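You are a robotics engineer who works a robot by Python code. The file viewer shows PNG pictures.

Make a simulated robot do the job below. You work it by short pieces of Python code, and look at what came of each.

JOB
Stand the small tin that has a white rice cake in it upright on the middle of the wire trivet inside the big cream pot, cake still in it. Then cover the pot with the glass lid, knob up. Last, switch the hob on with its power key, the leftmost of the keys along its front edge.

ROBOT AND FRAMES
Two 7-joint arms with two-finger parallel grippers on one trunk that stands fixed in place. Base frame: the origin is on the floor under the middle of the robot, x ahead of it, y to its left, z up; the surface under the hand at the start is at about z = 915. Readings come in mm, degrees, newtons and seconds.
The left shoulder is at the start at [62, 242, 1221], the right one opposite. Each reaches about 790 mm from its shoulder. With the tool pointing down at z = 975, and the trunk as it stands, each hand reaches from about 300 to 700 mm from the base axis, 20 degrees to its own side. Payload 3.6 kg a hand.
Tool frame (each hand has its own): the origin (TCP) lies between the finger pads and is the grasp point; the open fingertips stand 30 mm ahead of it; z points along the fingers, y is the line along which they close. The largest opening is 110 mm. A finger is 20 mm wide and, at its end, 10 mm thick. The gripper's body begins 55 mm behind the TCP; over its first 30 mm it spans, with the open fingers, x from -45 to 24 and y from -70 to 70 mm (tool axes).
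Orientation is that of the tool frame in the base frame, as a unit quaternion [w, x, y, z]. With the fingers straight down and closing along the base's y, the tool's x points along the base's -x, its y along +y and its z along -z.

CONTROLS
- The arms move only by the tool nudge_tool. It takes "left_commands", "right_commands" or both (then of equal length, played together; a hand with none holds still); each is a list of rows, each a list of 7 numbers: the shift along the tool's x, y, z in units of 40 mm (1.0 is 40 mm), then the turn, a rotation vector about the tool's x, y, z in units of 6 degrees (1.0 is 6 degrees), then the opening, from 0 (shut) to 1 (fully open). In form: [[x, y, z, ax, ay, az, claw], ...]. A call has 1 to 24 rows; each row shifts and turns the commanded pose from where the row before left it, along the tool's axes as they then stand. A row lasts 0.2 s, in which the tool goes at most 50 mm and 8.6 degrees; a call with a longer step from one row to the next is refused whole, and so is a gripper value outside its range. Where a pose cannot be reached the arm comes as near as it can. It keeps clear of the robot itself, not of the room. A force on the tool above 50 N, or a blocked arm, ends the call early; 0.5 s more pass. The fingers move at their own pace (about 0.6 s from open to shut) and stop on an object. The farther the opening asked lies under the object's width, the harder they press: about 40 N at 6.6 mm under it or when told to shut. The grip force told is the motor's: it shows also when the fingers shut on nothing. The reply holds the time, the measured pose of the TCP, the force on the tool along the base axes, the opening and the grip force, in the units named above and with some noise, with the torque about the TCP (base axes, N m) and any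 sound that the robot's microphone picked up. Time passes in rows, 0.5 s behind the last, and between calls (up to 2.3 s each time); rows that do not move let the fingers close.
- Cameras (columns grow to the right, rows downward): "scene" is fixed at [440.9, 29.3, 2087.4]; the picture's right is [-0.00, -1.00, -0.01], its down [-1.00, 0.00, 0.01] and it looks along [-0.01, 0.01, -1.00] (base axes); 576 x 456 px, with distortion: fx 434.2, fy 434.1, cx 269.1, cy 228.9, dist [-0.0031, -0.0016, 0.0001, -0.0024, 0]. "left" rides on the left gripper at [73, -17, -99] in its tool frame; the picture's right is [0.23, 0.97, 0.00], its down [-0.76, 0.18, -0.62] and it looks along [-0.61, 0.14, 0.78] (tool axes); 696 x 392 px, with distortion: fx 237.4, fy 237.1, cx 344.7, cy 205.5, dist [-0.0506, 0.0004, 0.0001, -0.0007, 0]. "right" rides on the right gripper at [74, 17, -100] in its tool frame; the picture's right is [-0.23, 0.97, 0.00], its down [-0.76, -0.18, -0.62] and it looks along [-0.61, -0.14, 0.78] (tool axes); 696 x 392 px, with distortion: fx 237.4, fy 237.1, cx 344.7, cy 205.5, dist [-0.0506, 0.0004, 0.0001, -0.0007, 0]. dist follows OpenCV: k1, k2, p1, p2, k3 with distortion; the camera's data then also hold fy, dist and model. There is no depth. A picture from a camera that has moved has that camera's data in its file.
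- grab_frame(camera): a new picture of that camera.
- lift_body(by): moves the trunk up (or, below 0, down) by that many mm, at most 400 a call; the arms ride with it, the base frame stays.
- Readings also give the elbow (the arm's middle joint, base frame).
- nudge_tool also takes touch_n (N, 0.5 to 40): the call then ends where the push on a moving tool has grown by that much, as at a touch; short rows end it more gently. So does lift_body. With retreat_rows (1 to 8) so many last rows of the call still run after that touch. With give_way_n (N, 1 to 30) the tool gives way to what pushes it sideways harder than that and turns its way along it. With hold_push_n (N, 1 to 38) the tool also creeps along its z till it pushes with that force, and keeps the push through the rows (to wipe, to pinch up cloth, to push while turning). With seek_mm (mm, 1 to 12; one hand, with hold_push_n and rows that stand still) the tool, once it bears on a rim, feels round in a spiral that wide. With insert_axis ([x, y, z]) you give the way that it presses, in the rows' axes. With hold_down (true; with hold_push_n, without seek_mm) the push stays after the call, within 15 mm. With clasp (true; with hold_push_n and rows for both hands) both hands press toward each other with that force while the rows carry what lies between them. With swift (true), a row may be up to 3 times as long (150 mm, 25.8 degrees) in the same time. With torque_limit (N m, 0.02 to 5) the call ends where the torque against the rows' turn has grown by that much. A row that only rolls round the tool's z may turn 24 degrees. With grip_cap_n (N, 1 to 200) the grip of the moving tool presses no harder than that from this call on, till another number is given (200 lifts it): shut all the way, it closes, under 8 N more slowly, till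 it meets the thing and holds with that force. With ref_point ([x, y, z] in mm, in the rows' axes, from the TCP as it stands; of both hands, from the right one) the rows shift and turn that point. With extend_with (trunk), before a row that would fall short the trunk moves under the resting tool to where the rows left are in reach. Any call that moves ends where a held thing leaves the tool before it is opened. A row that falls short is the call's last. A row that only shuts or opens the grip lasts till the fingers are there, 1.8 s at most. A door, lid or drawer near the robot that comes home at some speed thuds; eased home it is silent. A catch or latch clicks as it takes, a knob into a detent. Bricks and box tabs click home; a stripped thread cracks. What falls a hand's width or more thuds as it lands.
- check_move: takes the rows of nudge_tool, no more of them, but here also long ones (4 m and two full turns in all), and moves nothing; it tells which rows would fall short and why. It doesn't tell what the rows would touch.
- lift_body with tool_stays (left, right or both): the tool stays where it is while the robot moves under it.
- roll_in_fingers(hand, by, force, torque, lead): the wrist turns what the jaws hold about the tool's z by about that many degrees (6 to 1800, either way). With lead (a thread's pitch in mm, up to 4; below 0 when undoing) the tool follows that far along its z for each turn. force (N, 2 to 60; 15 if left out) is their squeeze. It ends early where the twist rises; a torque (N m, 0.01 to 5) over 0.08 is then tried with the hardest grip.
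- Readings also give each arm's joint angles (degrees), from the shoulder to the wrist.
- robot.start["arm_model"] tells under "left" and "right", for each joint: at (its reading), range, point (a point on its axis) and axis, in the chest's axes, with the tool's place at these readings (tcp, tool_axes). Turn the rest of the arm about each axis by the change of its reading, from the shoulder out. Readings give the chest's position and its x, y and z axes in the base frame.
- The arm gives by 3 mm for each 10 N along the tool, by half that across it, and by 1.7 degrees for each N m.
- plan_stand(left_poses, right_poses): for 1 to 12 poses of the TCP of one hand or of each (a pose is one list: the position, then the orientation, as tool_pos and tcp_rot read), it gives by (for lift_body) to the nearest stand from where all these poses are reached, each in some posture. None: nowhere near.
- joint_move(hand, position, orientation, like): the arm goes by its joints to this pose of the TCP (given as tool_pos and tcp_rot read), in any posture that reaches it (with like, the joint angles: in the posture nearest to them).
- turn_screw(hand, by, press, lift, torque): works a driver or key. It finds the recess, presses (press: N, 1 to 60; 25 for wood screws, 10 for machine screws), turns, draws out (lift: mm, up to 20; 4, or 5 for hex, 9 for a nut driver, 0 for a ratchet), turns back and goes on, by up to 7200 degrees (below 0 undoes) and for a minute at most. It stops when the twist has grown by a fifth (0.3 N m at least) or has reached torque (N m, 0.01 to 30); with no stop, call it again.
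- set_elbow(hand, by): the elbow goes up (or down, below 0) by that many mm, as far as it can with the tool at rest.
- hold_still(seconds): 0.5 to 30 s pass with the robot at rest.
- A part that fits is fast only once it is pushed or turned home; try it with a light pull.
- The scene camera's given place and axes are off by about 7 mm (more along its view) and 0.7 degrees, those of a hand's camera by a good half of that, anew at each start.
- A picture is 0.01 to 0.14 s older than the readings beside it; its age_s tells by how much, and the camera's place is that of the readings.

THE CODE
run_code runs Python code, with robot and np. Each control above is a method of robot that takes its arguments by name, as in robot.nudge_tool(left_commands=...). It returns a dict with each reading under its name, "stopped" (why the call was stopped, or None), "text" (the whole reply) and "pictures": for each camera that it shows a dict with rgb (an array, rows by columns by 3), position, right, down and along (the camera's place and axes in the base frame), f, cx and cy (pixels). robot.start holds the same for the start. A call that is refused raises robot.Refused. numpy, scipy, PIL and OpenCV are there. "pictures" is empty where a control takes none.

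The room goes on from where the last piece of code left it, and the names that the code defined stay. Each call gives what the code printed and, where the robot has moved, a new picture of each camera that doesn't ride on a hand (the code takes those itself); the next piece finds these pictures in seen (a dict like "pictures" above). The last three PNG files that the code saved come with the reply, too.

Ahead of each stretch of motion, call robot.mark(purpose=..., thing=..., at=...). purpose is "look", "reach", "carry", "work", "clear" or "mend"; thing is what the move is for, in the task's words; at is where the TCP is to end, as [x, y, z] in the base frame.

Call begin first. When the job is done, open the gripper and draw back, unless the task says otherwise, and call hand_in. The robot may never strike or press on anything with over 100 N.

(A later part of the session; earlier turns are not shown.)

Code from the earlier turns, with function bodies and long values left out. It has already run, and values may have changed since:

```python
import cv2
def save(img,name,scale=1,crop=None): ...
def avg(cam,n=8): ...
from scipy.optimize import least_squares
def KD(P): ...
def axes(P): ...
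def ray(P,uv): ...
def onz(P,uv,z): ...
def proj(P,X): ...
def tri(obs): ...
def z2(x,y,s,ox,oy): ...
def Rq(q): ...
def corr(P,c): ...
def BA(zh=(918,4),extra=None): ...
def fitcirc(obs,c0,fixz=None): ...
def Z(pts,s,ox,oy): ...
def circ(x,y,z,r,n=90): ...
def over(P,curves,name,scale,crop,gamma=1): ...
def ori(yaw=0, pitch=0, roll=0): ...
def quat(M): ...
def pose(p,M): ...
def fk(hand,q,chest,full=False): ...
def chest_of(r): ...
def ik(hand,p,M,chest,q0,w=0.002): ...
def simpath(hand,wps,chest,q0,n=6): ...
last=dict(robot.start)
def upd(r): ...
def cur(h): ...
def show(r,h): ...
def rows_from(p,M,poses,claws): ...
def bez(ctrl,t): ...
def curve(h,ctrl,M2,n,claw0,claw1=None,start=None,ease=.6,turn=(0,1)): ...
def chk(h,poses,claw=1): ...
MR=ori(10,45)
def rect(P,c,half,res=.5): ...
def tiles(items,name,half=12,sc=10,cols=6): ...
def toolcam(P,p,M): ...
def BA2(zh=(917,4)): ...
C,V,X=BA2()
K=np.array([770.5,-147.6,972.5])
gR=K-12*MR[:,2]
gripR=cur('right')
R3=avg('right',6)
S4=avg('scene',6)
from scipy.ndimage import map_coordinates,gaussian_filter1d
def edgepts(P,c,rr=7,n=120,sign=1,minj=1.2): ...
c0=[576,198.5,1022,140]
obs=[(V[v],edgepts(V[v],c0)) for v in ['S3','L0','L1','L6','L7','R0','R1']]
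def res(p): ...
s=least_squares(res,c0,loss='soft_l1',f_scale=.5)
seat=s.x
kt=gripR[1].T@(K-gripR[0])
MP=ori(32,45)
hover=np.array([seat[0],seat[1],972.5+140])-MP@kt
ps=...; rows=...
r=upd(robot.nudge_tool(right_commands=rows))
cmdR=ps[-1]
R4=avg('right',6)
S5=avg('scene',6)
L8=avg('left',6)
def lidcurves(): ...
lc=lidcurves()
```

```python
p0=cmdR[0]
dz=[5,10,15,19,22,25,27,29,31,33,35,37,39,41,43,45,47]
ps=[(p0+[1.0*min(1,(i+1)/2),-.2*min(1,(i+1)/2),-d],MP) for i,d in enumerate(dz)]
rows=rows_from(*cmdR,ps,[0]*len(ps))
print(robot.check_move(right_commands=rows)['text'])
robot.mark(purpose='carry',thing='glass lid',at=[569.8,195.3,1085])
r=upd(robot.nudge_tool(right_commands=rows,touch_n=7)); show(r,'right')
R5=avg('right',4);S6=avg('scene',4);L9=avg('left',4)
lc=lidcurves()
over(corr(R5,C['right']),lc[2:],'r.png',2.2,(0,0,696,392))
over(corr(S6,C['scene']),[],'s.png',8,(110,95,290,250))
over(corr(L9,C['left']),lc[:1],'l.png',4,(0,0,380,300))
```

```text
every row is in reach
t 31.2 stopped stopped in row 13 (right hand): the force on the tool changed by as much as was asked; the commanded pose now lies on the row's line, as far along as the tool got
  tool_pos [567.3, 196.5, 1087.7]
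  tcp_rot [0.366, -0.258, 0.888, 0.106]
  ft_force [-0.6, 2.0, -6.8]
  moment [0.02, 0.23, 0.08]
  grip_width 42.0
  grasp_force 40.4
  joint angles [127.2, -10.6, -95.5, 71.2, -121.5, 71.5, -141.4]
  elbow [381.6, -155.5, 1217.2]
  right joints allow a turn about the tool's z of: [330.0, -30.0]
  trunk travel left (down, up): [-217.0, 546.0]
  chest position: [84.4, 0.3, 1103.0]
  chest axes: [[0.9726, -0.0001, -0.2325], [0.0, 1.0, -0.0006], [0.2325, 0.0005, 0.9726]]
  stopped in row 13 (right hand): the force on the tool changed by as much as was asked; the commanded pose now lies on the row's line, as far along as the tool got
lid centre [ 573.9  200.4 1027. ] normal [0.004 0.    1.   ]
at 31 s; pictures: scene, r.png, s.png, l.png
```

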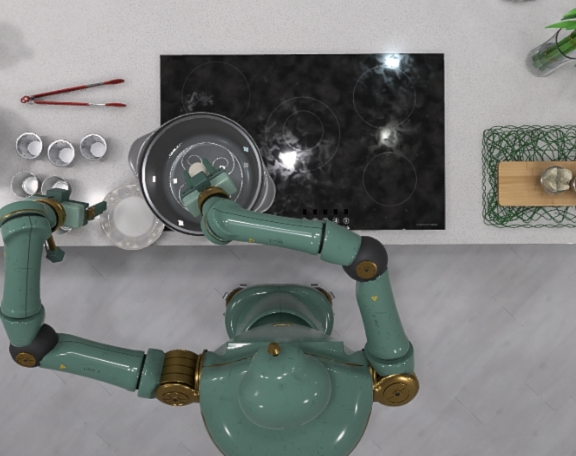

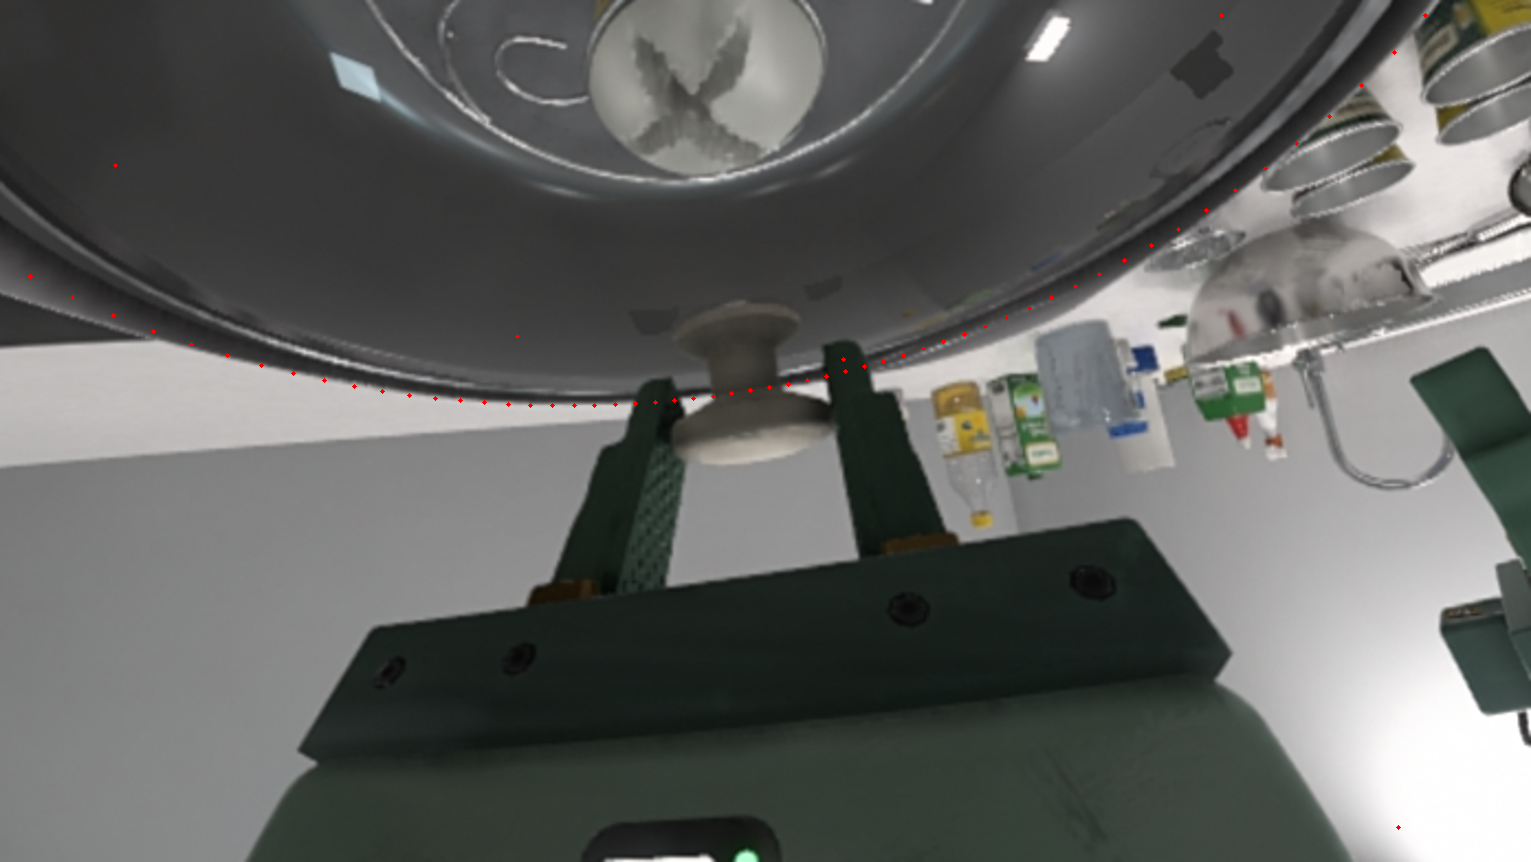

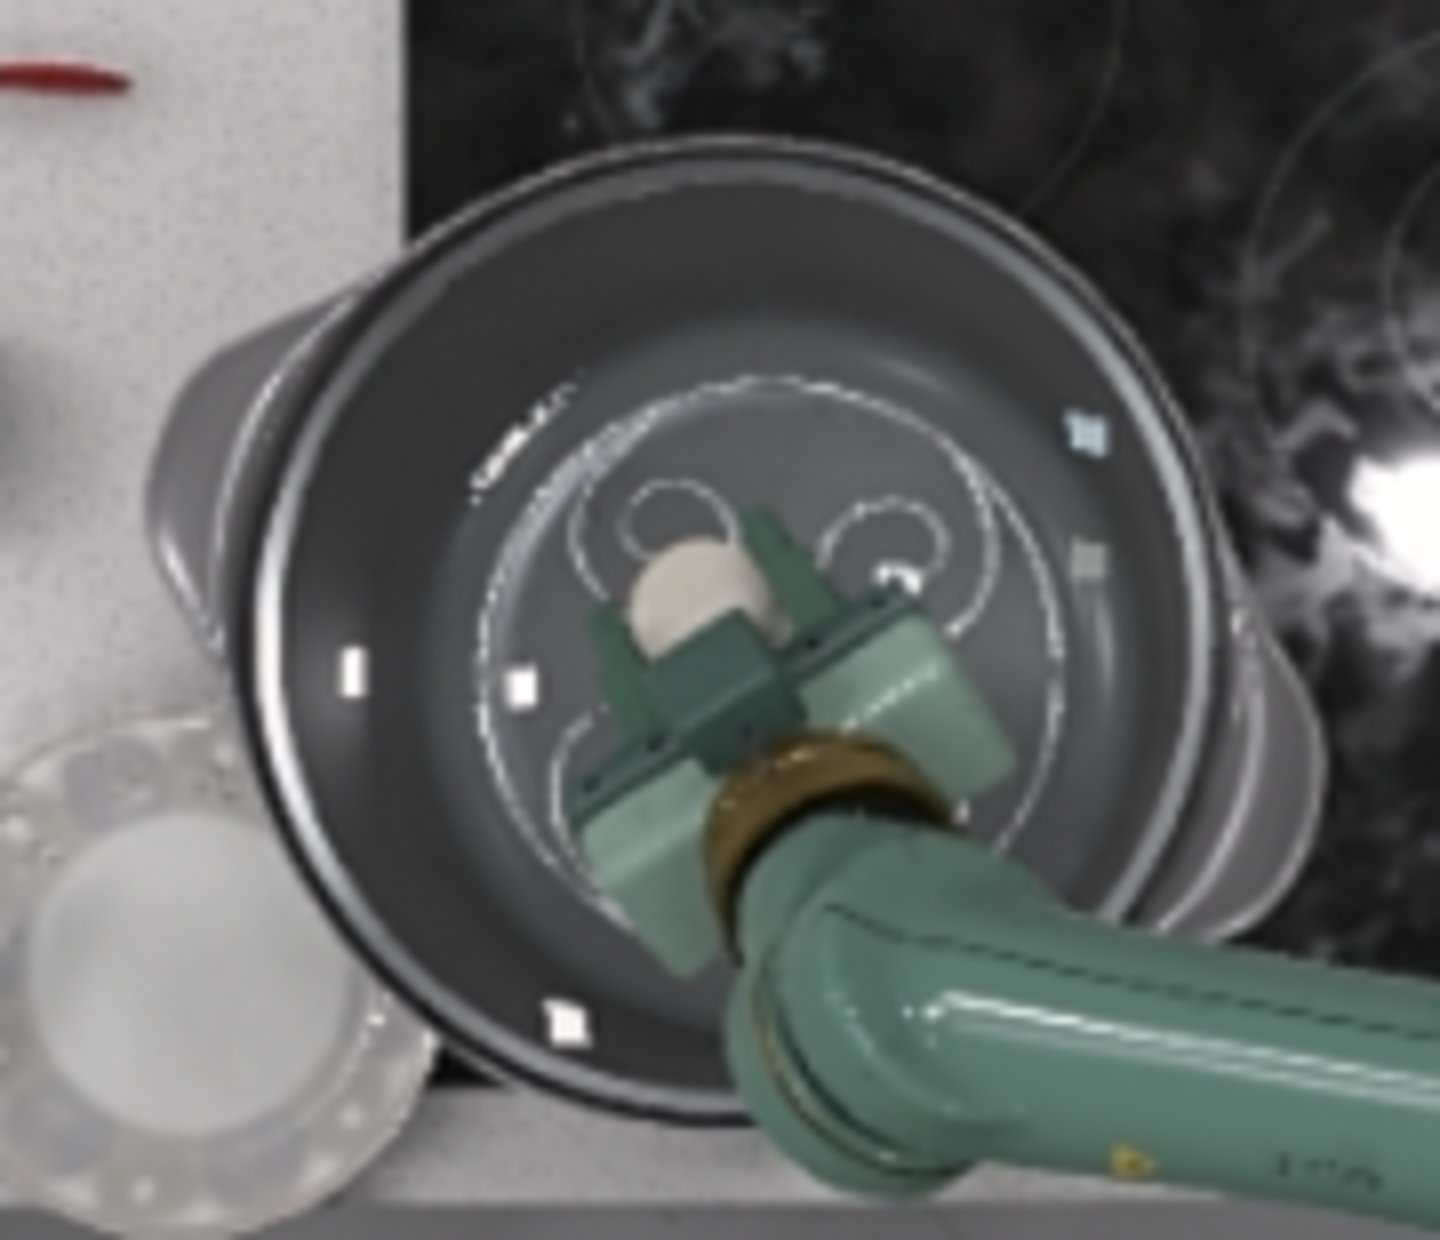

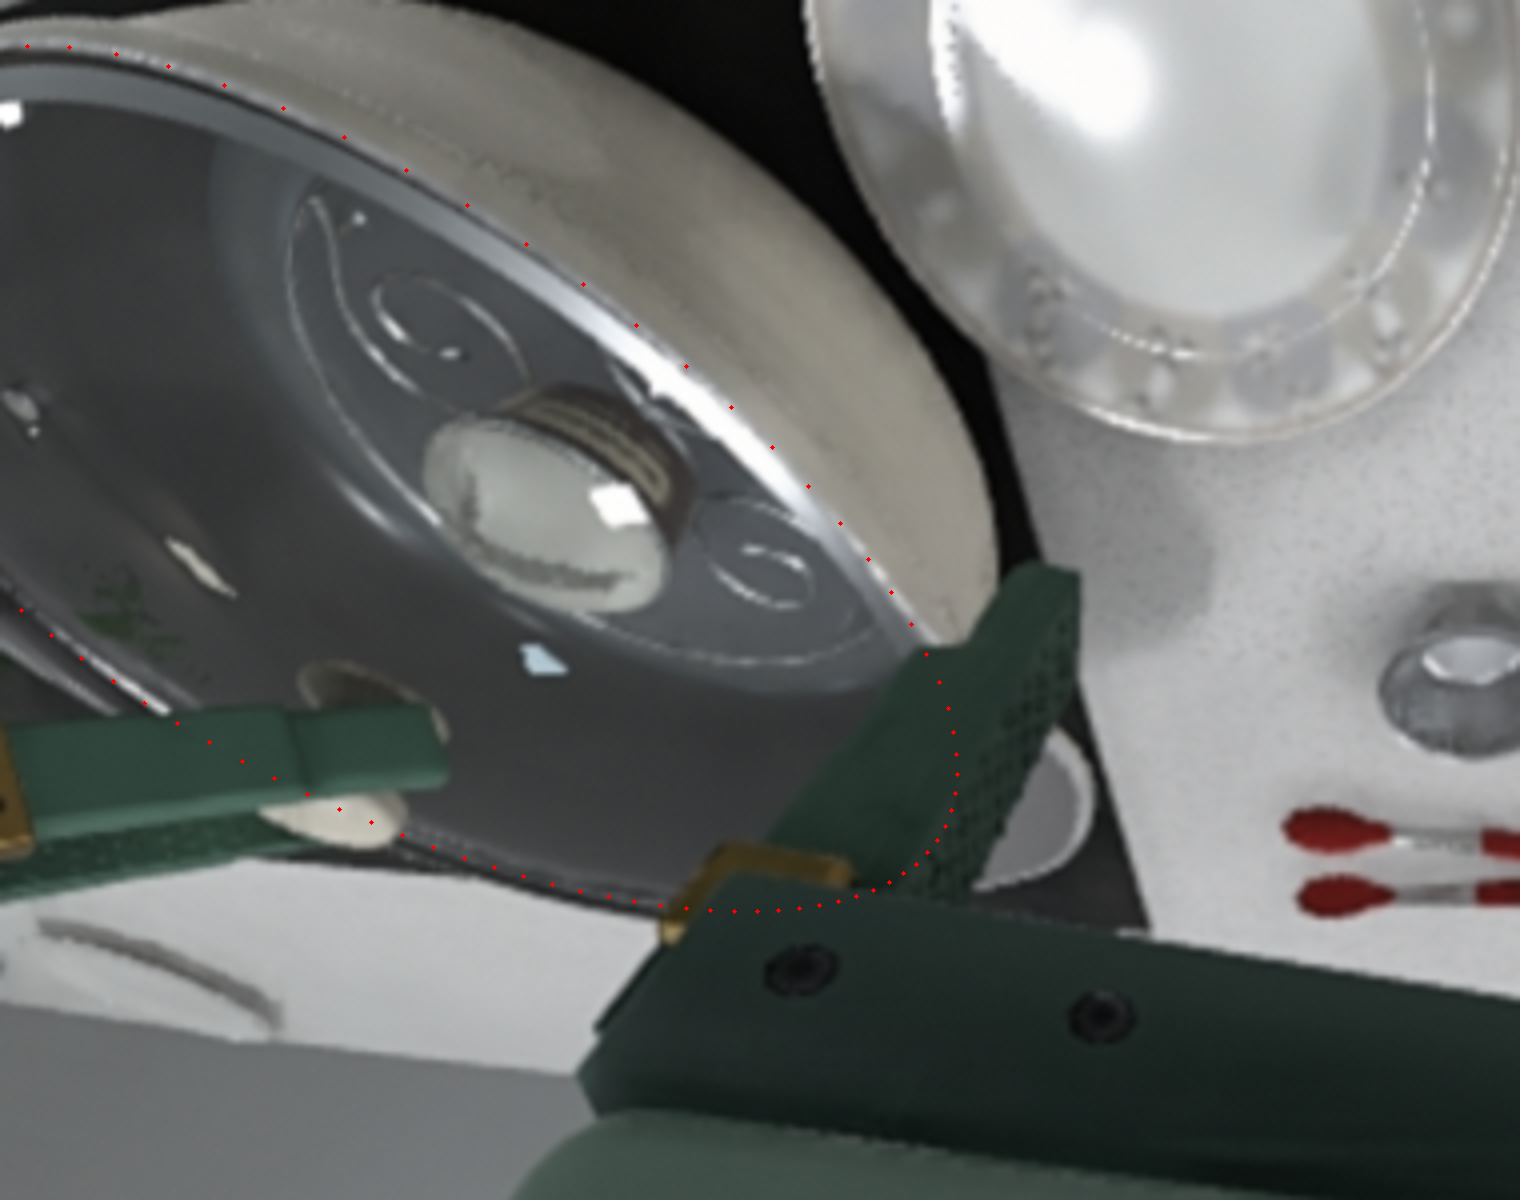

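```python
from scipy.spatial import cKDTree
def box(x,y,z,s=4):
    g=np.meshgrid(*[np.linspace(a,b,max(2,int((b-a)/s)+1)) for a,b in (x,y,z)]); return np.stack([k.ravel() for k in g],1)
def gripper(w):
    return np.vstack([box((-10,10),(w/2,w/2+13),(-55,30)),box((-10,10),(-w/2-13,-w/2),(-55,30)),box((-28,28),(-72,72),(-115,-55),6),box((-58,-24),(-25,25),(-115,-55),6),box((55,100),(-5,42),(-125,-80),7),box((-45,45),(-45,45),(-230,-115),9)])
hand=onz(V['S0'],Z([(1330,615),(1375,690),(1402,770),(1385,865),(1345,925),(1290,962),(1230,985),(1170,1010)],9,120,105),1033)
hl=np.vstack([np.linspace(a,b,8) for a,b in zip(hand,hand[1:])])
potpc=np.vstack([circ(576,199.4,z,146,200) for z in range(920,1020,6)]+[circ(576,199.4,z,153,200) for z in (1020,1027,1034)]+[circ(576,199.4,1054-22*(rr/146)**2,rr,150) for rr in range(20,146,7)]+[circ(575,200,z,22,40) for z in (1075,1080,1085)]+[hl+[0,0,d] for d in (-12,-6,0,6)])
tree=cKDTree(potpc)
MK=ori(40,40); KEY=X['key'].copy(); tipoff=np.array([9,0,29.5])
pressP=KEY-MK@tipoff; hov=pressP+[0,0,24]; print(pressP,hov)
p,M=cur('right'); p1=p+[0,0,-1.5]
back=p1-45*M[:,2]
rows,ps=curve('right',[p1-110*M[:,2],[450,60,1150],[385,-35,1110],[410,-10,1020],hov],MK,17,.65,.65,start=(p1,M),ease=.8,turn=(.15,.9))
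cl=np.interp(np.arange(17),[0,3,11],[.65,.65,0])
for rw,c in zip(rows,cl): rw[6]=float(c)
for (q,Mq),c in zip(ps,cl): print(q.round(),round(c,2),tree.query(gripper(110*c)@Mq.T+q)[0].min().round(1))
print('press clearance',tree.query(gripper(0)@MK.T+pressP)[0].min())
rel=rows_from(p,M,[(p1,M)],[0])+[[0,0,0,0,0,0,.65]]
print(max(np.linalg.norm(x[:3])*40 for x in rows),robot.check_move(right_commands=rel+rows)['text'])
```

```text
[454.36191353  30.90751335 943.33568044] [454.36191353  30.90751335 967.33568044]
[ 563.  193. 1092.] 0.65 10.6
[ 554.  187. 1101.] 0.65 13.5
[ 542.  177. 1111.] 0.65 17.3
[ 528.  163. 1122.] 0.65 30.9
[ 511.  144. 1130.] 0.57 48.5
[ 493.  122. 1135.] 0.49 61.3
[ 474.   96. 1134.] 0.41 66.9
[ 456.   70. 1129.] 0.32 60.8
[ 440.   45. 1116.] 0.24 54.6
[ 426.   22. 1097.] 0.16 54.4
[ 419.    7. 1071.] 0.08 51.4
[ 419.    2. 1043.] 0.0 51.3
[ 426.    5. 1017.] 0.0 48.4
[434.  13. 997.] 0.0 51.0
[443.  20. 983.] 0.0 44.6
[450.  27. 973.] 0.0 31.5
[454.  31. 967.] 0.0 24.2
press clearance 22.954869418498543
32.78808010901504 every row is in reach
at 31 s; pictures: scene
```

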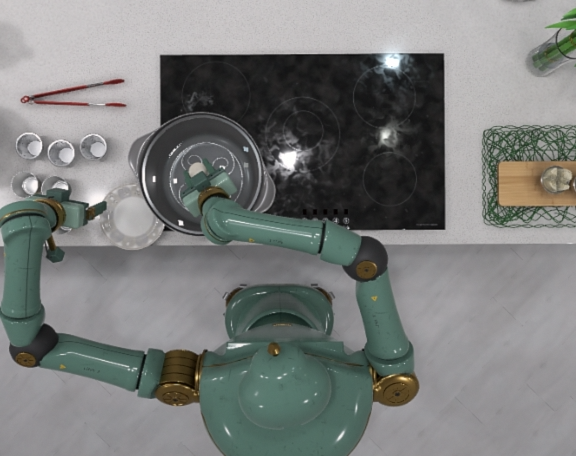

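```python
robot.mark(purpose='clear',thing='glass lid',at=p1.round(1).tolist())
r=upd(robot.nudge_tool(right_commands=rel)); show(r,'right')
R6=avg('right',4);S7=avg('scene',4);L10=avg('left',4)
over(corr(R6,C['right']),[],'r.png',2.2,(0,0,696,392))
over(corr(S7,C['scene']),[],'s.png',8,(110,95,290,250))
over(corr(L10,C['left']),[],'l.png',4,(0,0,380,300))
```

```text
t 32.1 stopped None
  tool_pos [568.6, 195.2, 1086.0]
  tcp_rot [0.366, -0.258, 0.888, 0.106]
  ft_force [-1.0, 0.4, 0.4]
  moment [0.02, -0.01, 0.02]
  grip_width 71.6
  grasp_force 0.2
  joint angles [127.1, -10.5, -95.6, 71.3, -121.6, 71.4, -141.3]
  elbow [381.4, -156.5, 1218.6]
  right joints allow a turn about the tool's z of: [330.0, -30.0]
  trunk travel left (down, up): [-217.0, 546.0]
  chest position: [83.8, 0.9, 1104.2]
  chest axes: [[0.9727, -0.0001, -0.2321], [0.0, 1.0, -0.0002], [0.2321, 0.0002, 0.9727]]
at 32 s; pictures: scene, r.png, s.png, l.png
```

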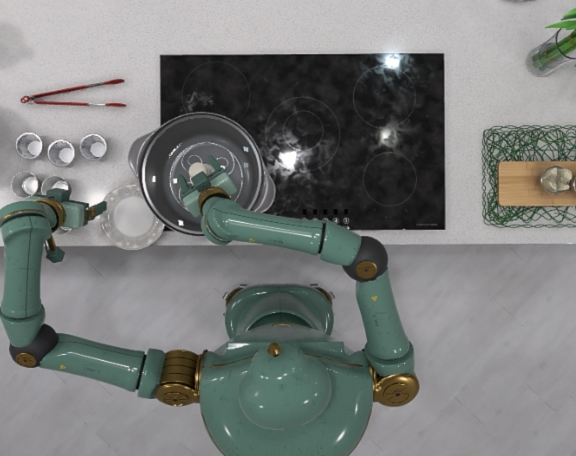

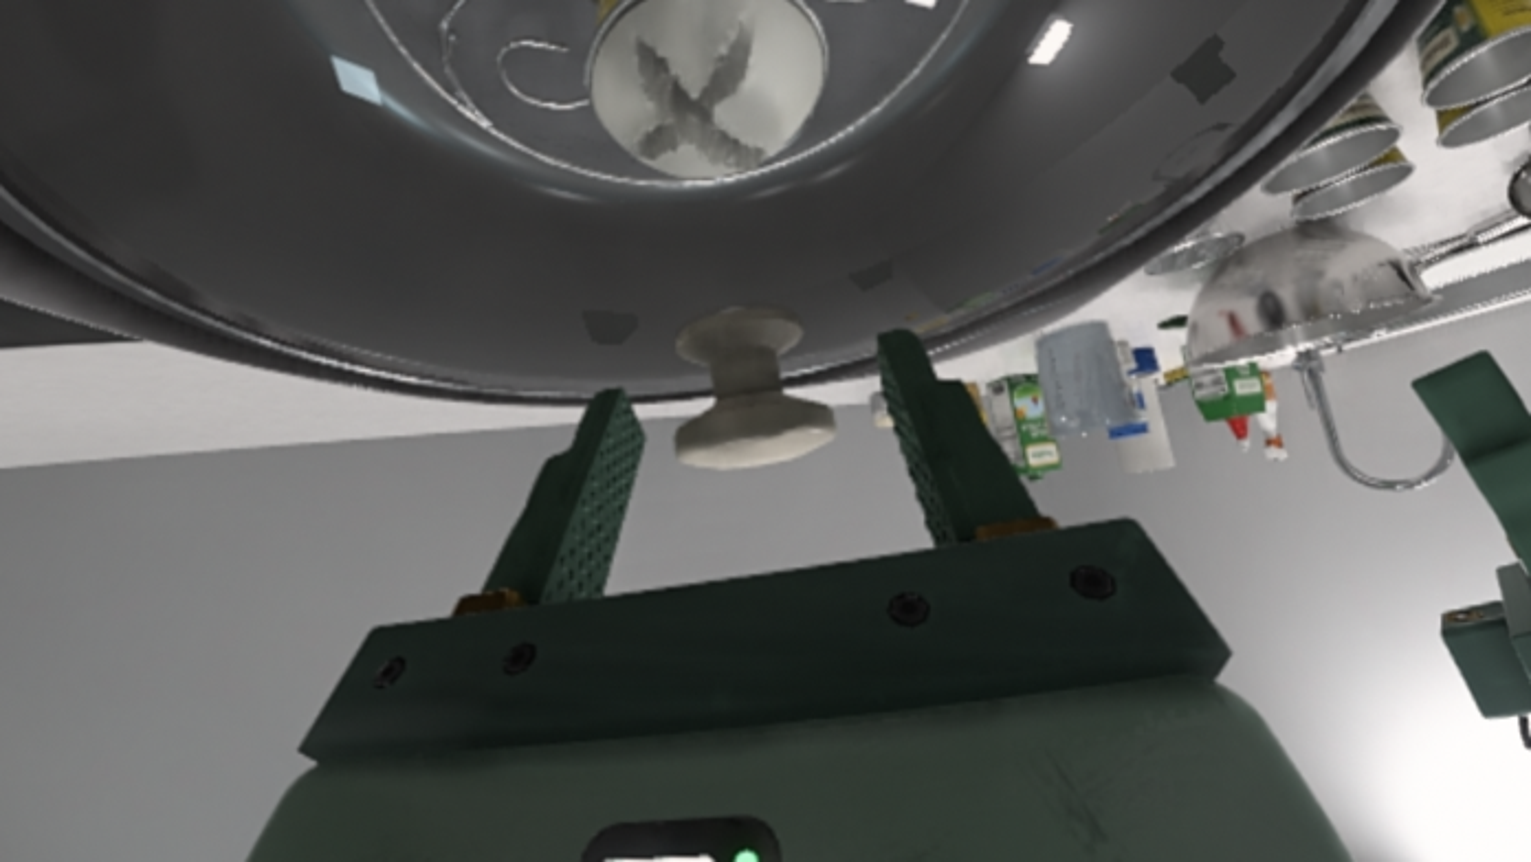

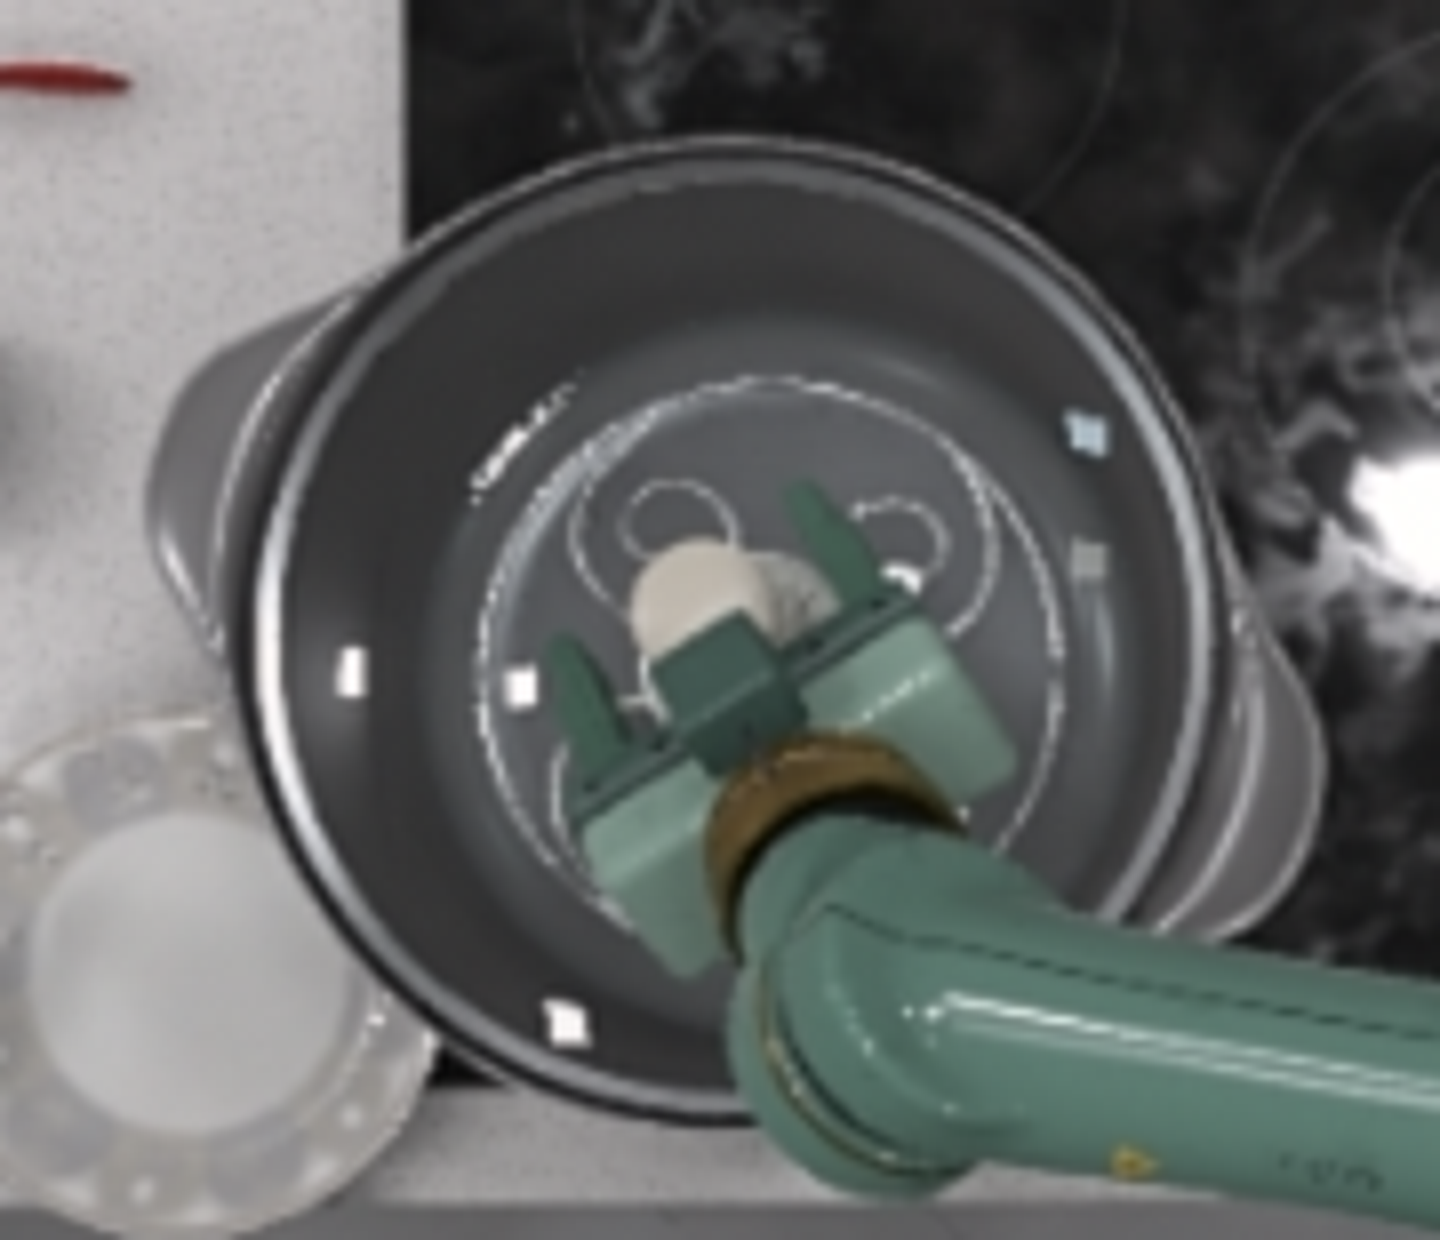

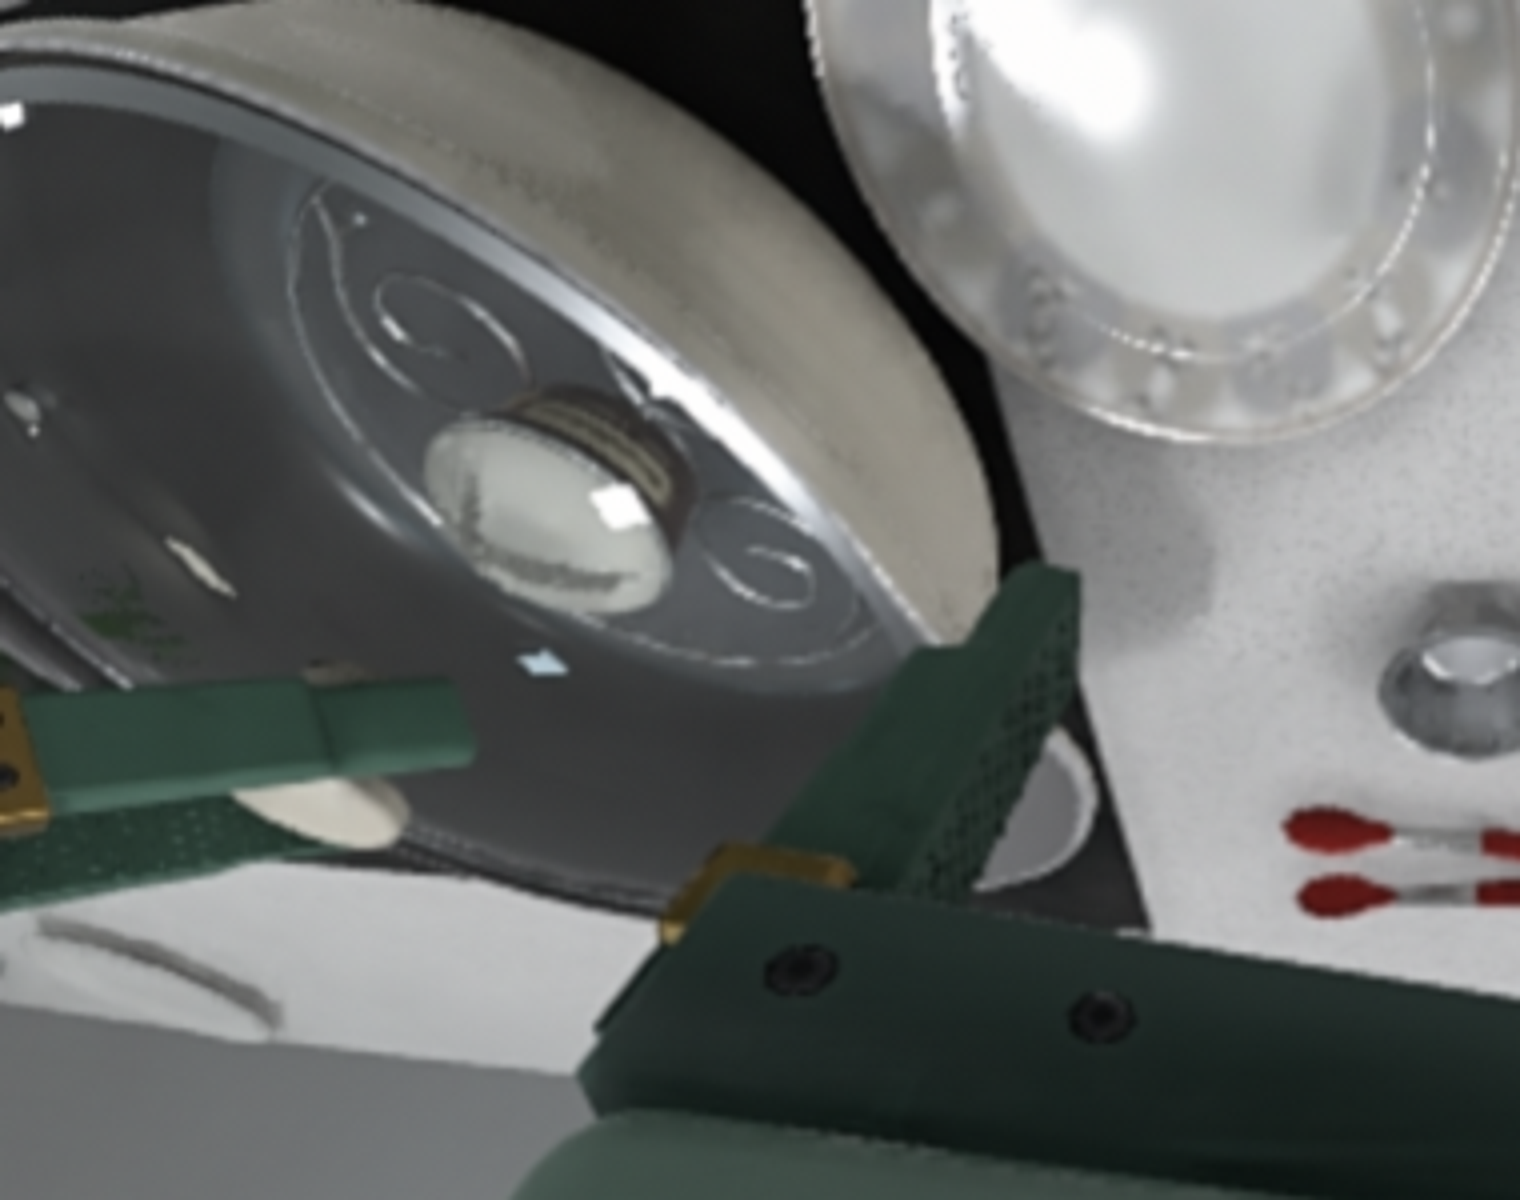

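```python
rows=rows_from(*cur('right'),ps,[float(c) for c in cl])
t=robot.check_move(right_commands=rows)['text']; print(t)
assert t.startswith('every')
robot.mark(purpose='reach',thing="hob's power key",at=hov.round(1).tolist())
r=upd(robot.nudge_tool(right_commands=rows)); show(r,'right'); print(hov)
cmdR=ps[-1]
R7=avg('right',6);S8=avg('scene',6);L11=avg('left',4)
p,M=cur('right'); tip=p+M@tipoff; print('tip',tip)
VR7=corr(R7,C['right'])
cv=[circ(*KEY,8.5,24),tip,np.array([tip[0],tip[1],915]),X['minus']]
over(VR7,cv,'r.png',2.2,(0,0,696,392))
over(VR7,cv,'r1.png',8,(230,60,420,210))
over(corr(S8,C['scene']),[],'s.png',5,(110,95,400,270))
```

```text
every row is in reach
t 36.5 stopped None
  tool_pos [454.9, 32.0, 968.9]
  tcp_rot [0.322, -0.319, 0.884, 0.118]
  ft_force [-0.4, -0.1, 1.1]
  moment [0.01, -0.03, -0.01]
  grip_width 0.3
  grasp_force 31.0
  joint angles [120.8, 20.7, -103.1, 126.5, -141.3, 72.1, -121.0]
  elbow [387.6, -325.5, 1180.8]
  right joints allow a turn about the tool's z of: [320.0, -140.0]
  trunk travel left (down, up): [-217.0, 546.0]
  chest position: [83.8, 0.8, 1104.1]
  chest axes: [[0.9727, 0.0, -0.2321], [0.0, 1.0, -0.0002], [0.2321, 0.0002, 0.9727]]
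[454.36191353  30.90751335 967.33568044]
tip [464.15630255  39.81632153 940.53671421]
at 37 s; pictures: scene, r.png, r1.png, s.png
```

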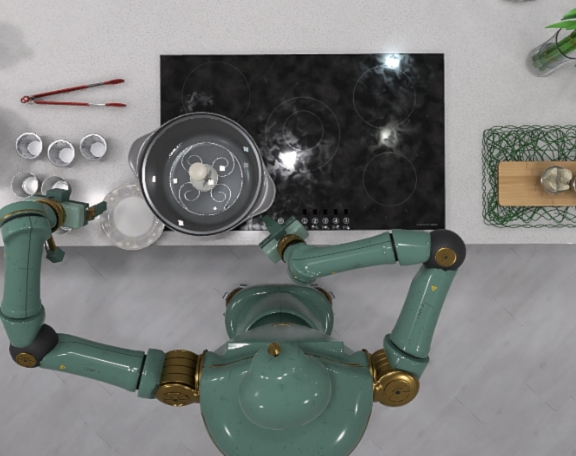

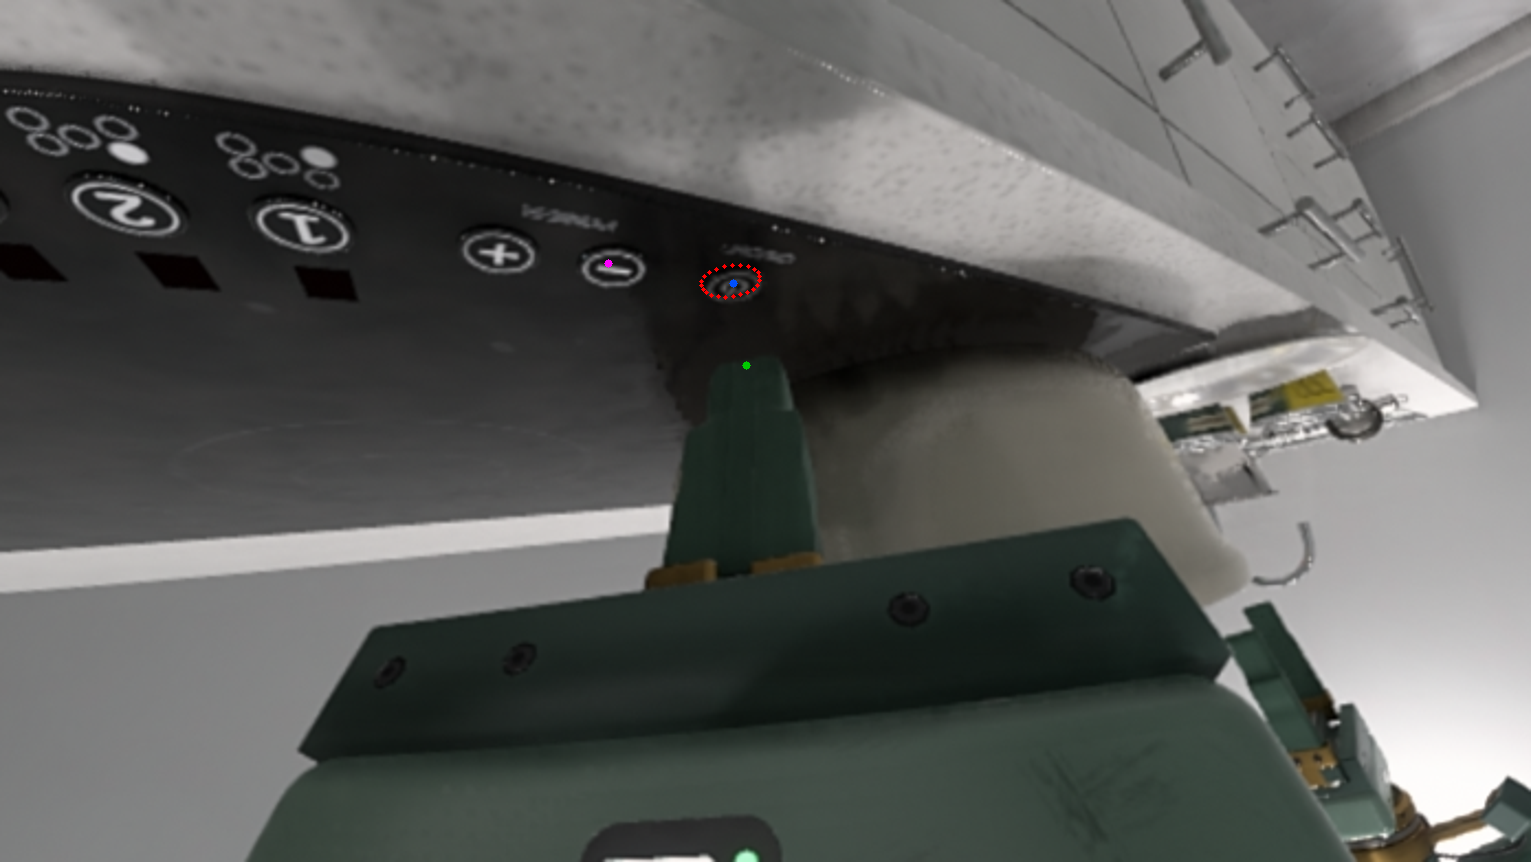

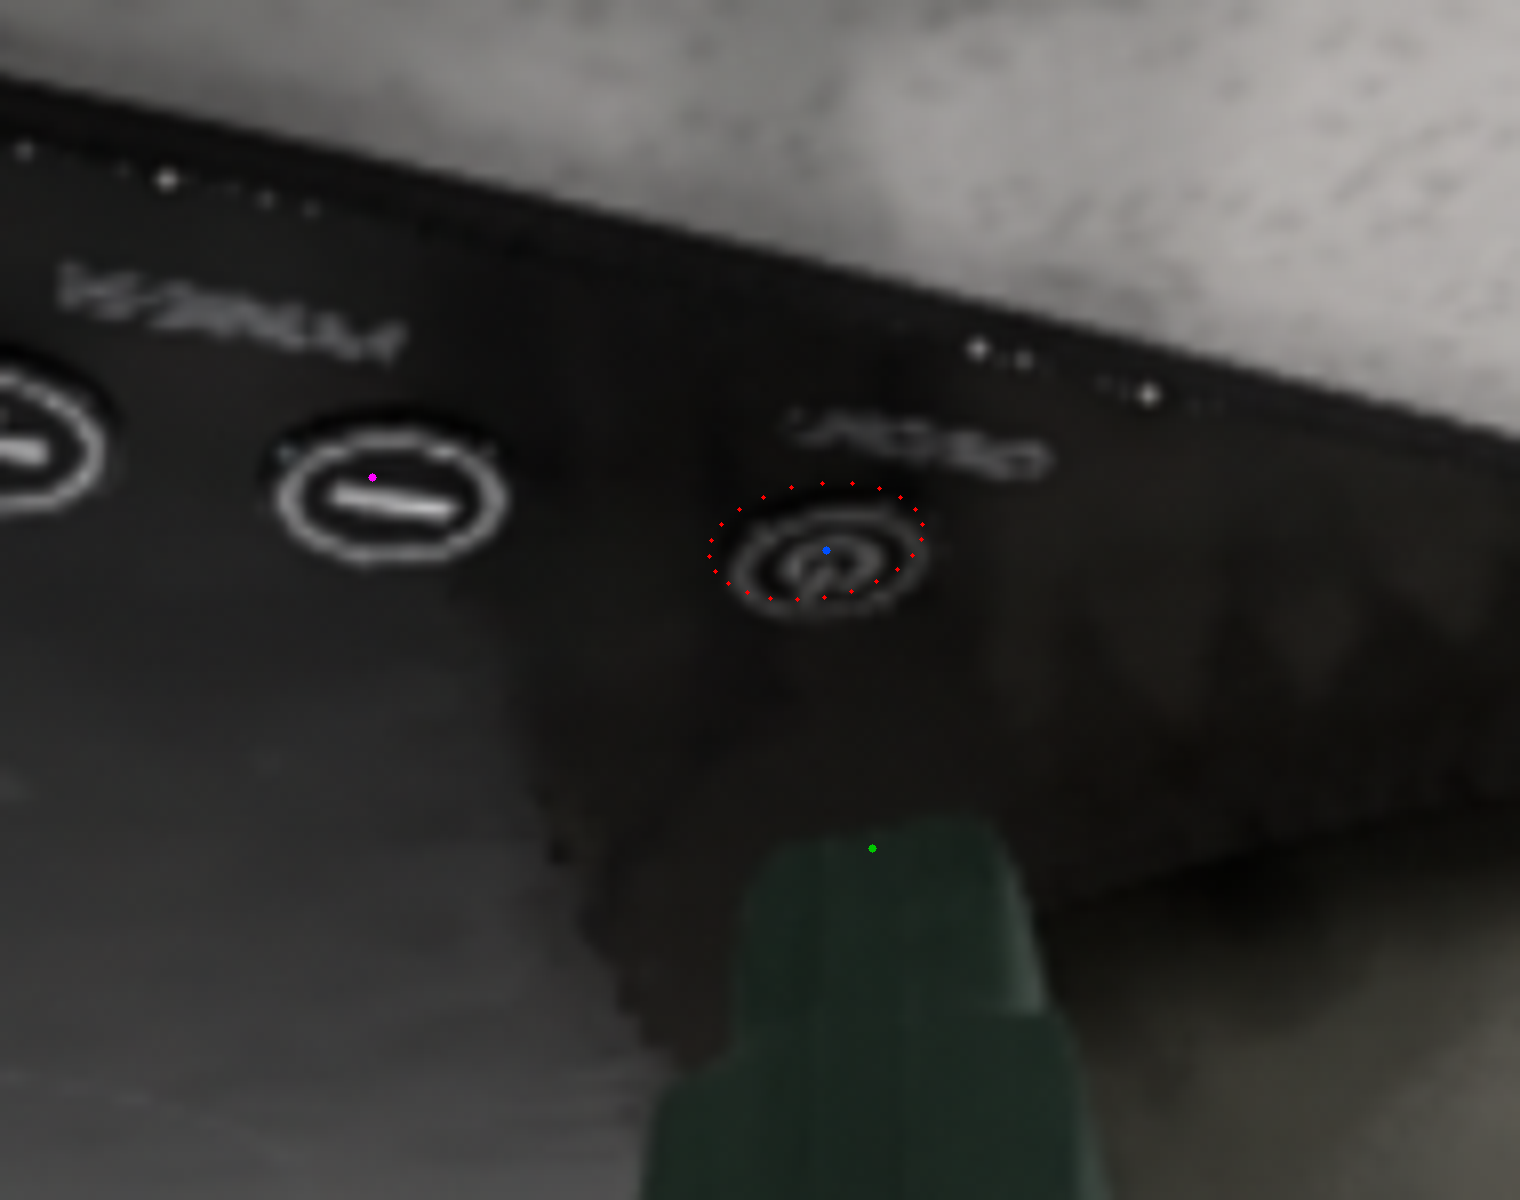

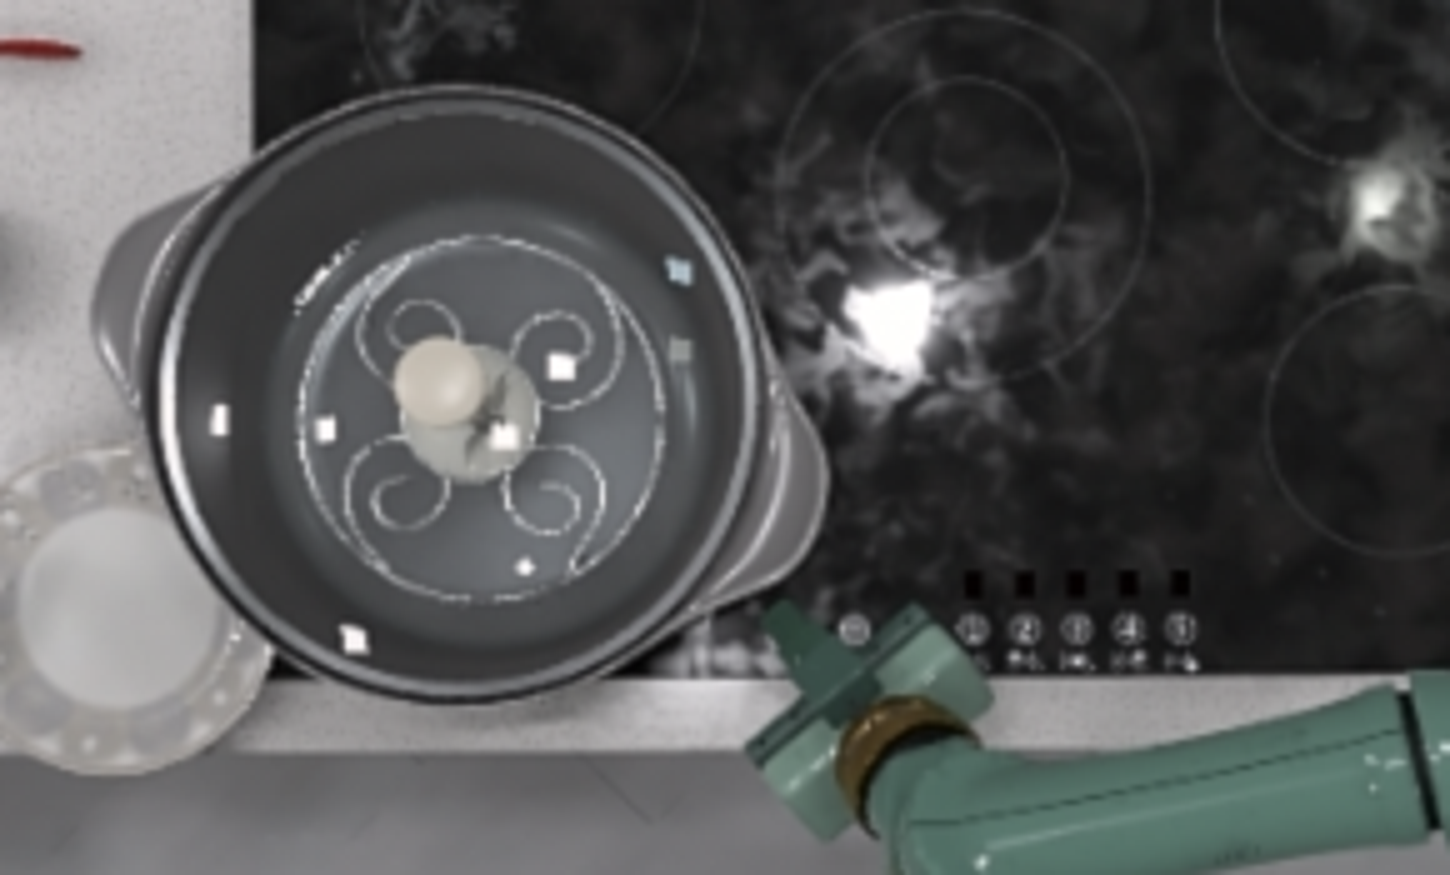

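```python
p0=cmdR[0]
dz=[5,10,15,18,20,22,23.5,25,26.5,28,29.5,31,32.5,34]
ps=[(p0+[0.3,0.3,-d],MK) for d in dz]
e=ps[-1][0]
ps+=[(e,MK),(e+[-1,-1,12],MK),(e+[-6,-5,30],MK)]
rows=rows_from(*cmdR,ps,[0]*len(ps))
t=robot.check_move(right_commands=rows)['text']; print(t); assert t.startswith('every')
robot.mark(purpose='work',thing="hob's power key",at=pressP.round(1).tolist())
r=upd(robot.nudge_tool(right_commands=rows,touch_n=6,retreat_rows=3)); show(r,'right')
R8=avg('right',4);S9=avg('scene',4)
over(corr(R8,C['right']),[],'r.png',2.2,(0,0,696,392))
over(corr(S9,C['scene']),[],'s.png',5,(110,95,400,270))
```

```text
every row is in reach
t 40.1 stopped None
  tool_pos [447.7, 27.3, 972.8]
  tcp_rot [0.322, -0.318, 0.884, 0.117]
  ft_force [-0.1, 0.3, -1.0]
  moment [-0.03, 0.0, -0.01]
  grip_width 0.3
  grasp_force 31.0
  joint angles [121.8, 21.6, -102.8, 128.2, -140.8, 72.6, -120.6]
  elbow [389.7, -327.8, 1187.6]
  right joints allow a turn about the tool's z of: [320.0, -140.0]
  a touch in row 10; it went on from row 15
  trunk travel left (down, up): [-217.0, 546.0]
  chest position: [83.8, 0.9, 1104.1]
  chest axes: [[0.9727, 0.0, -0.2322], [0.0, 1.0, -0.0002], [0.2322, 0.0002, 0.9727]]
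  heard: click
at 40 s; pictures: scene, r.png, s.png
```

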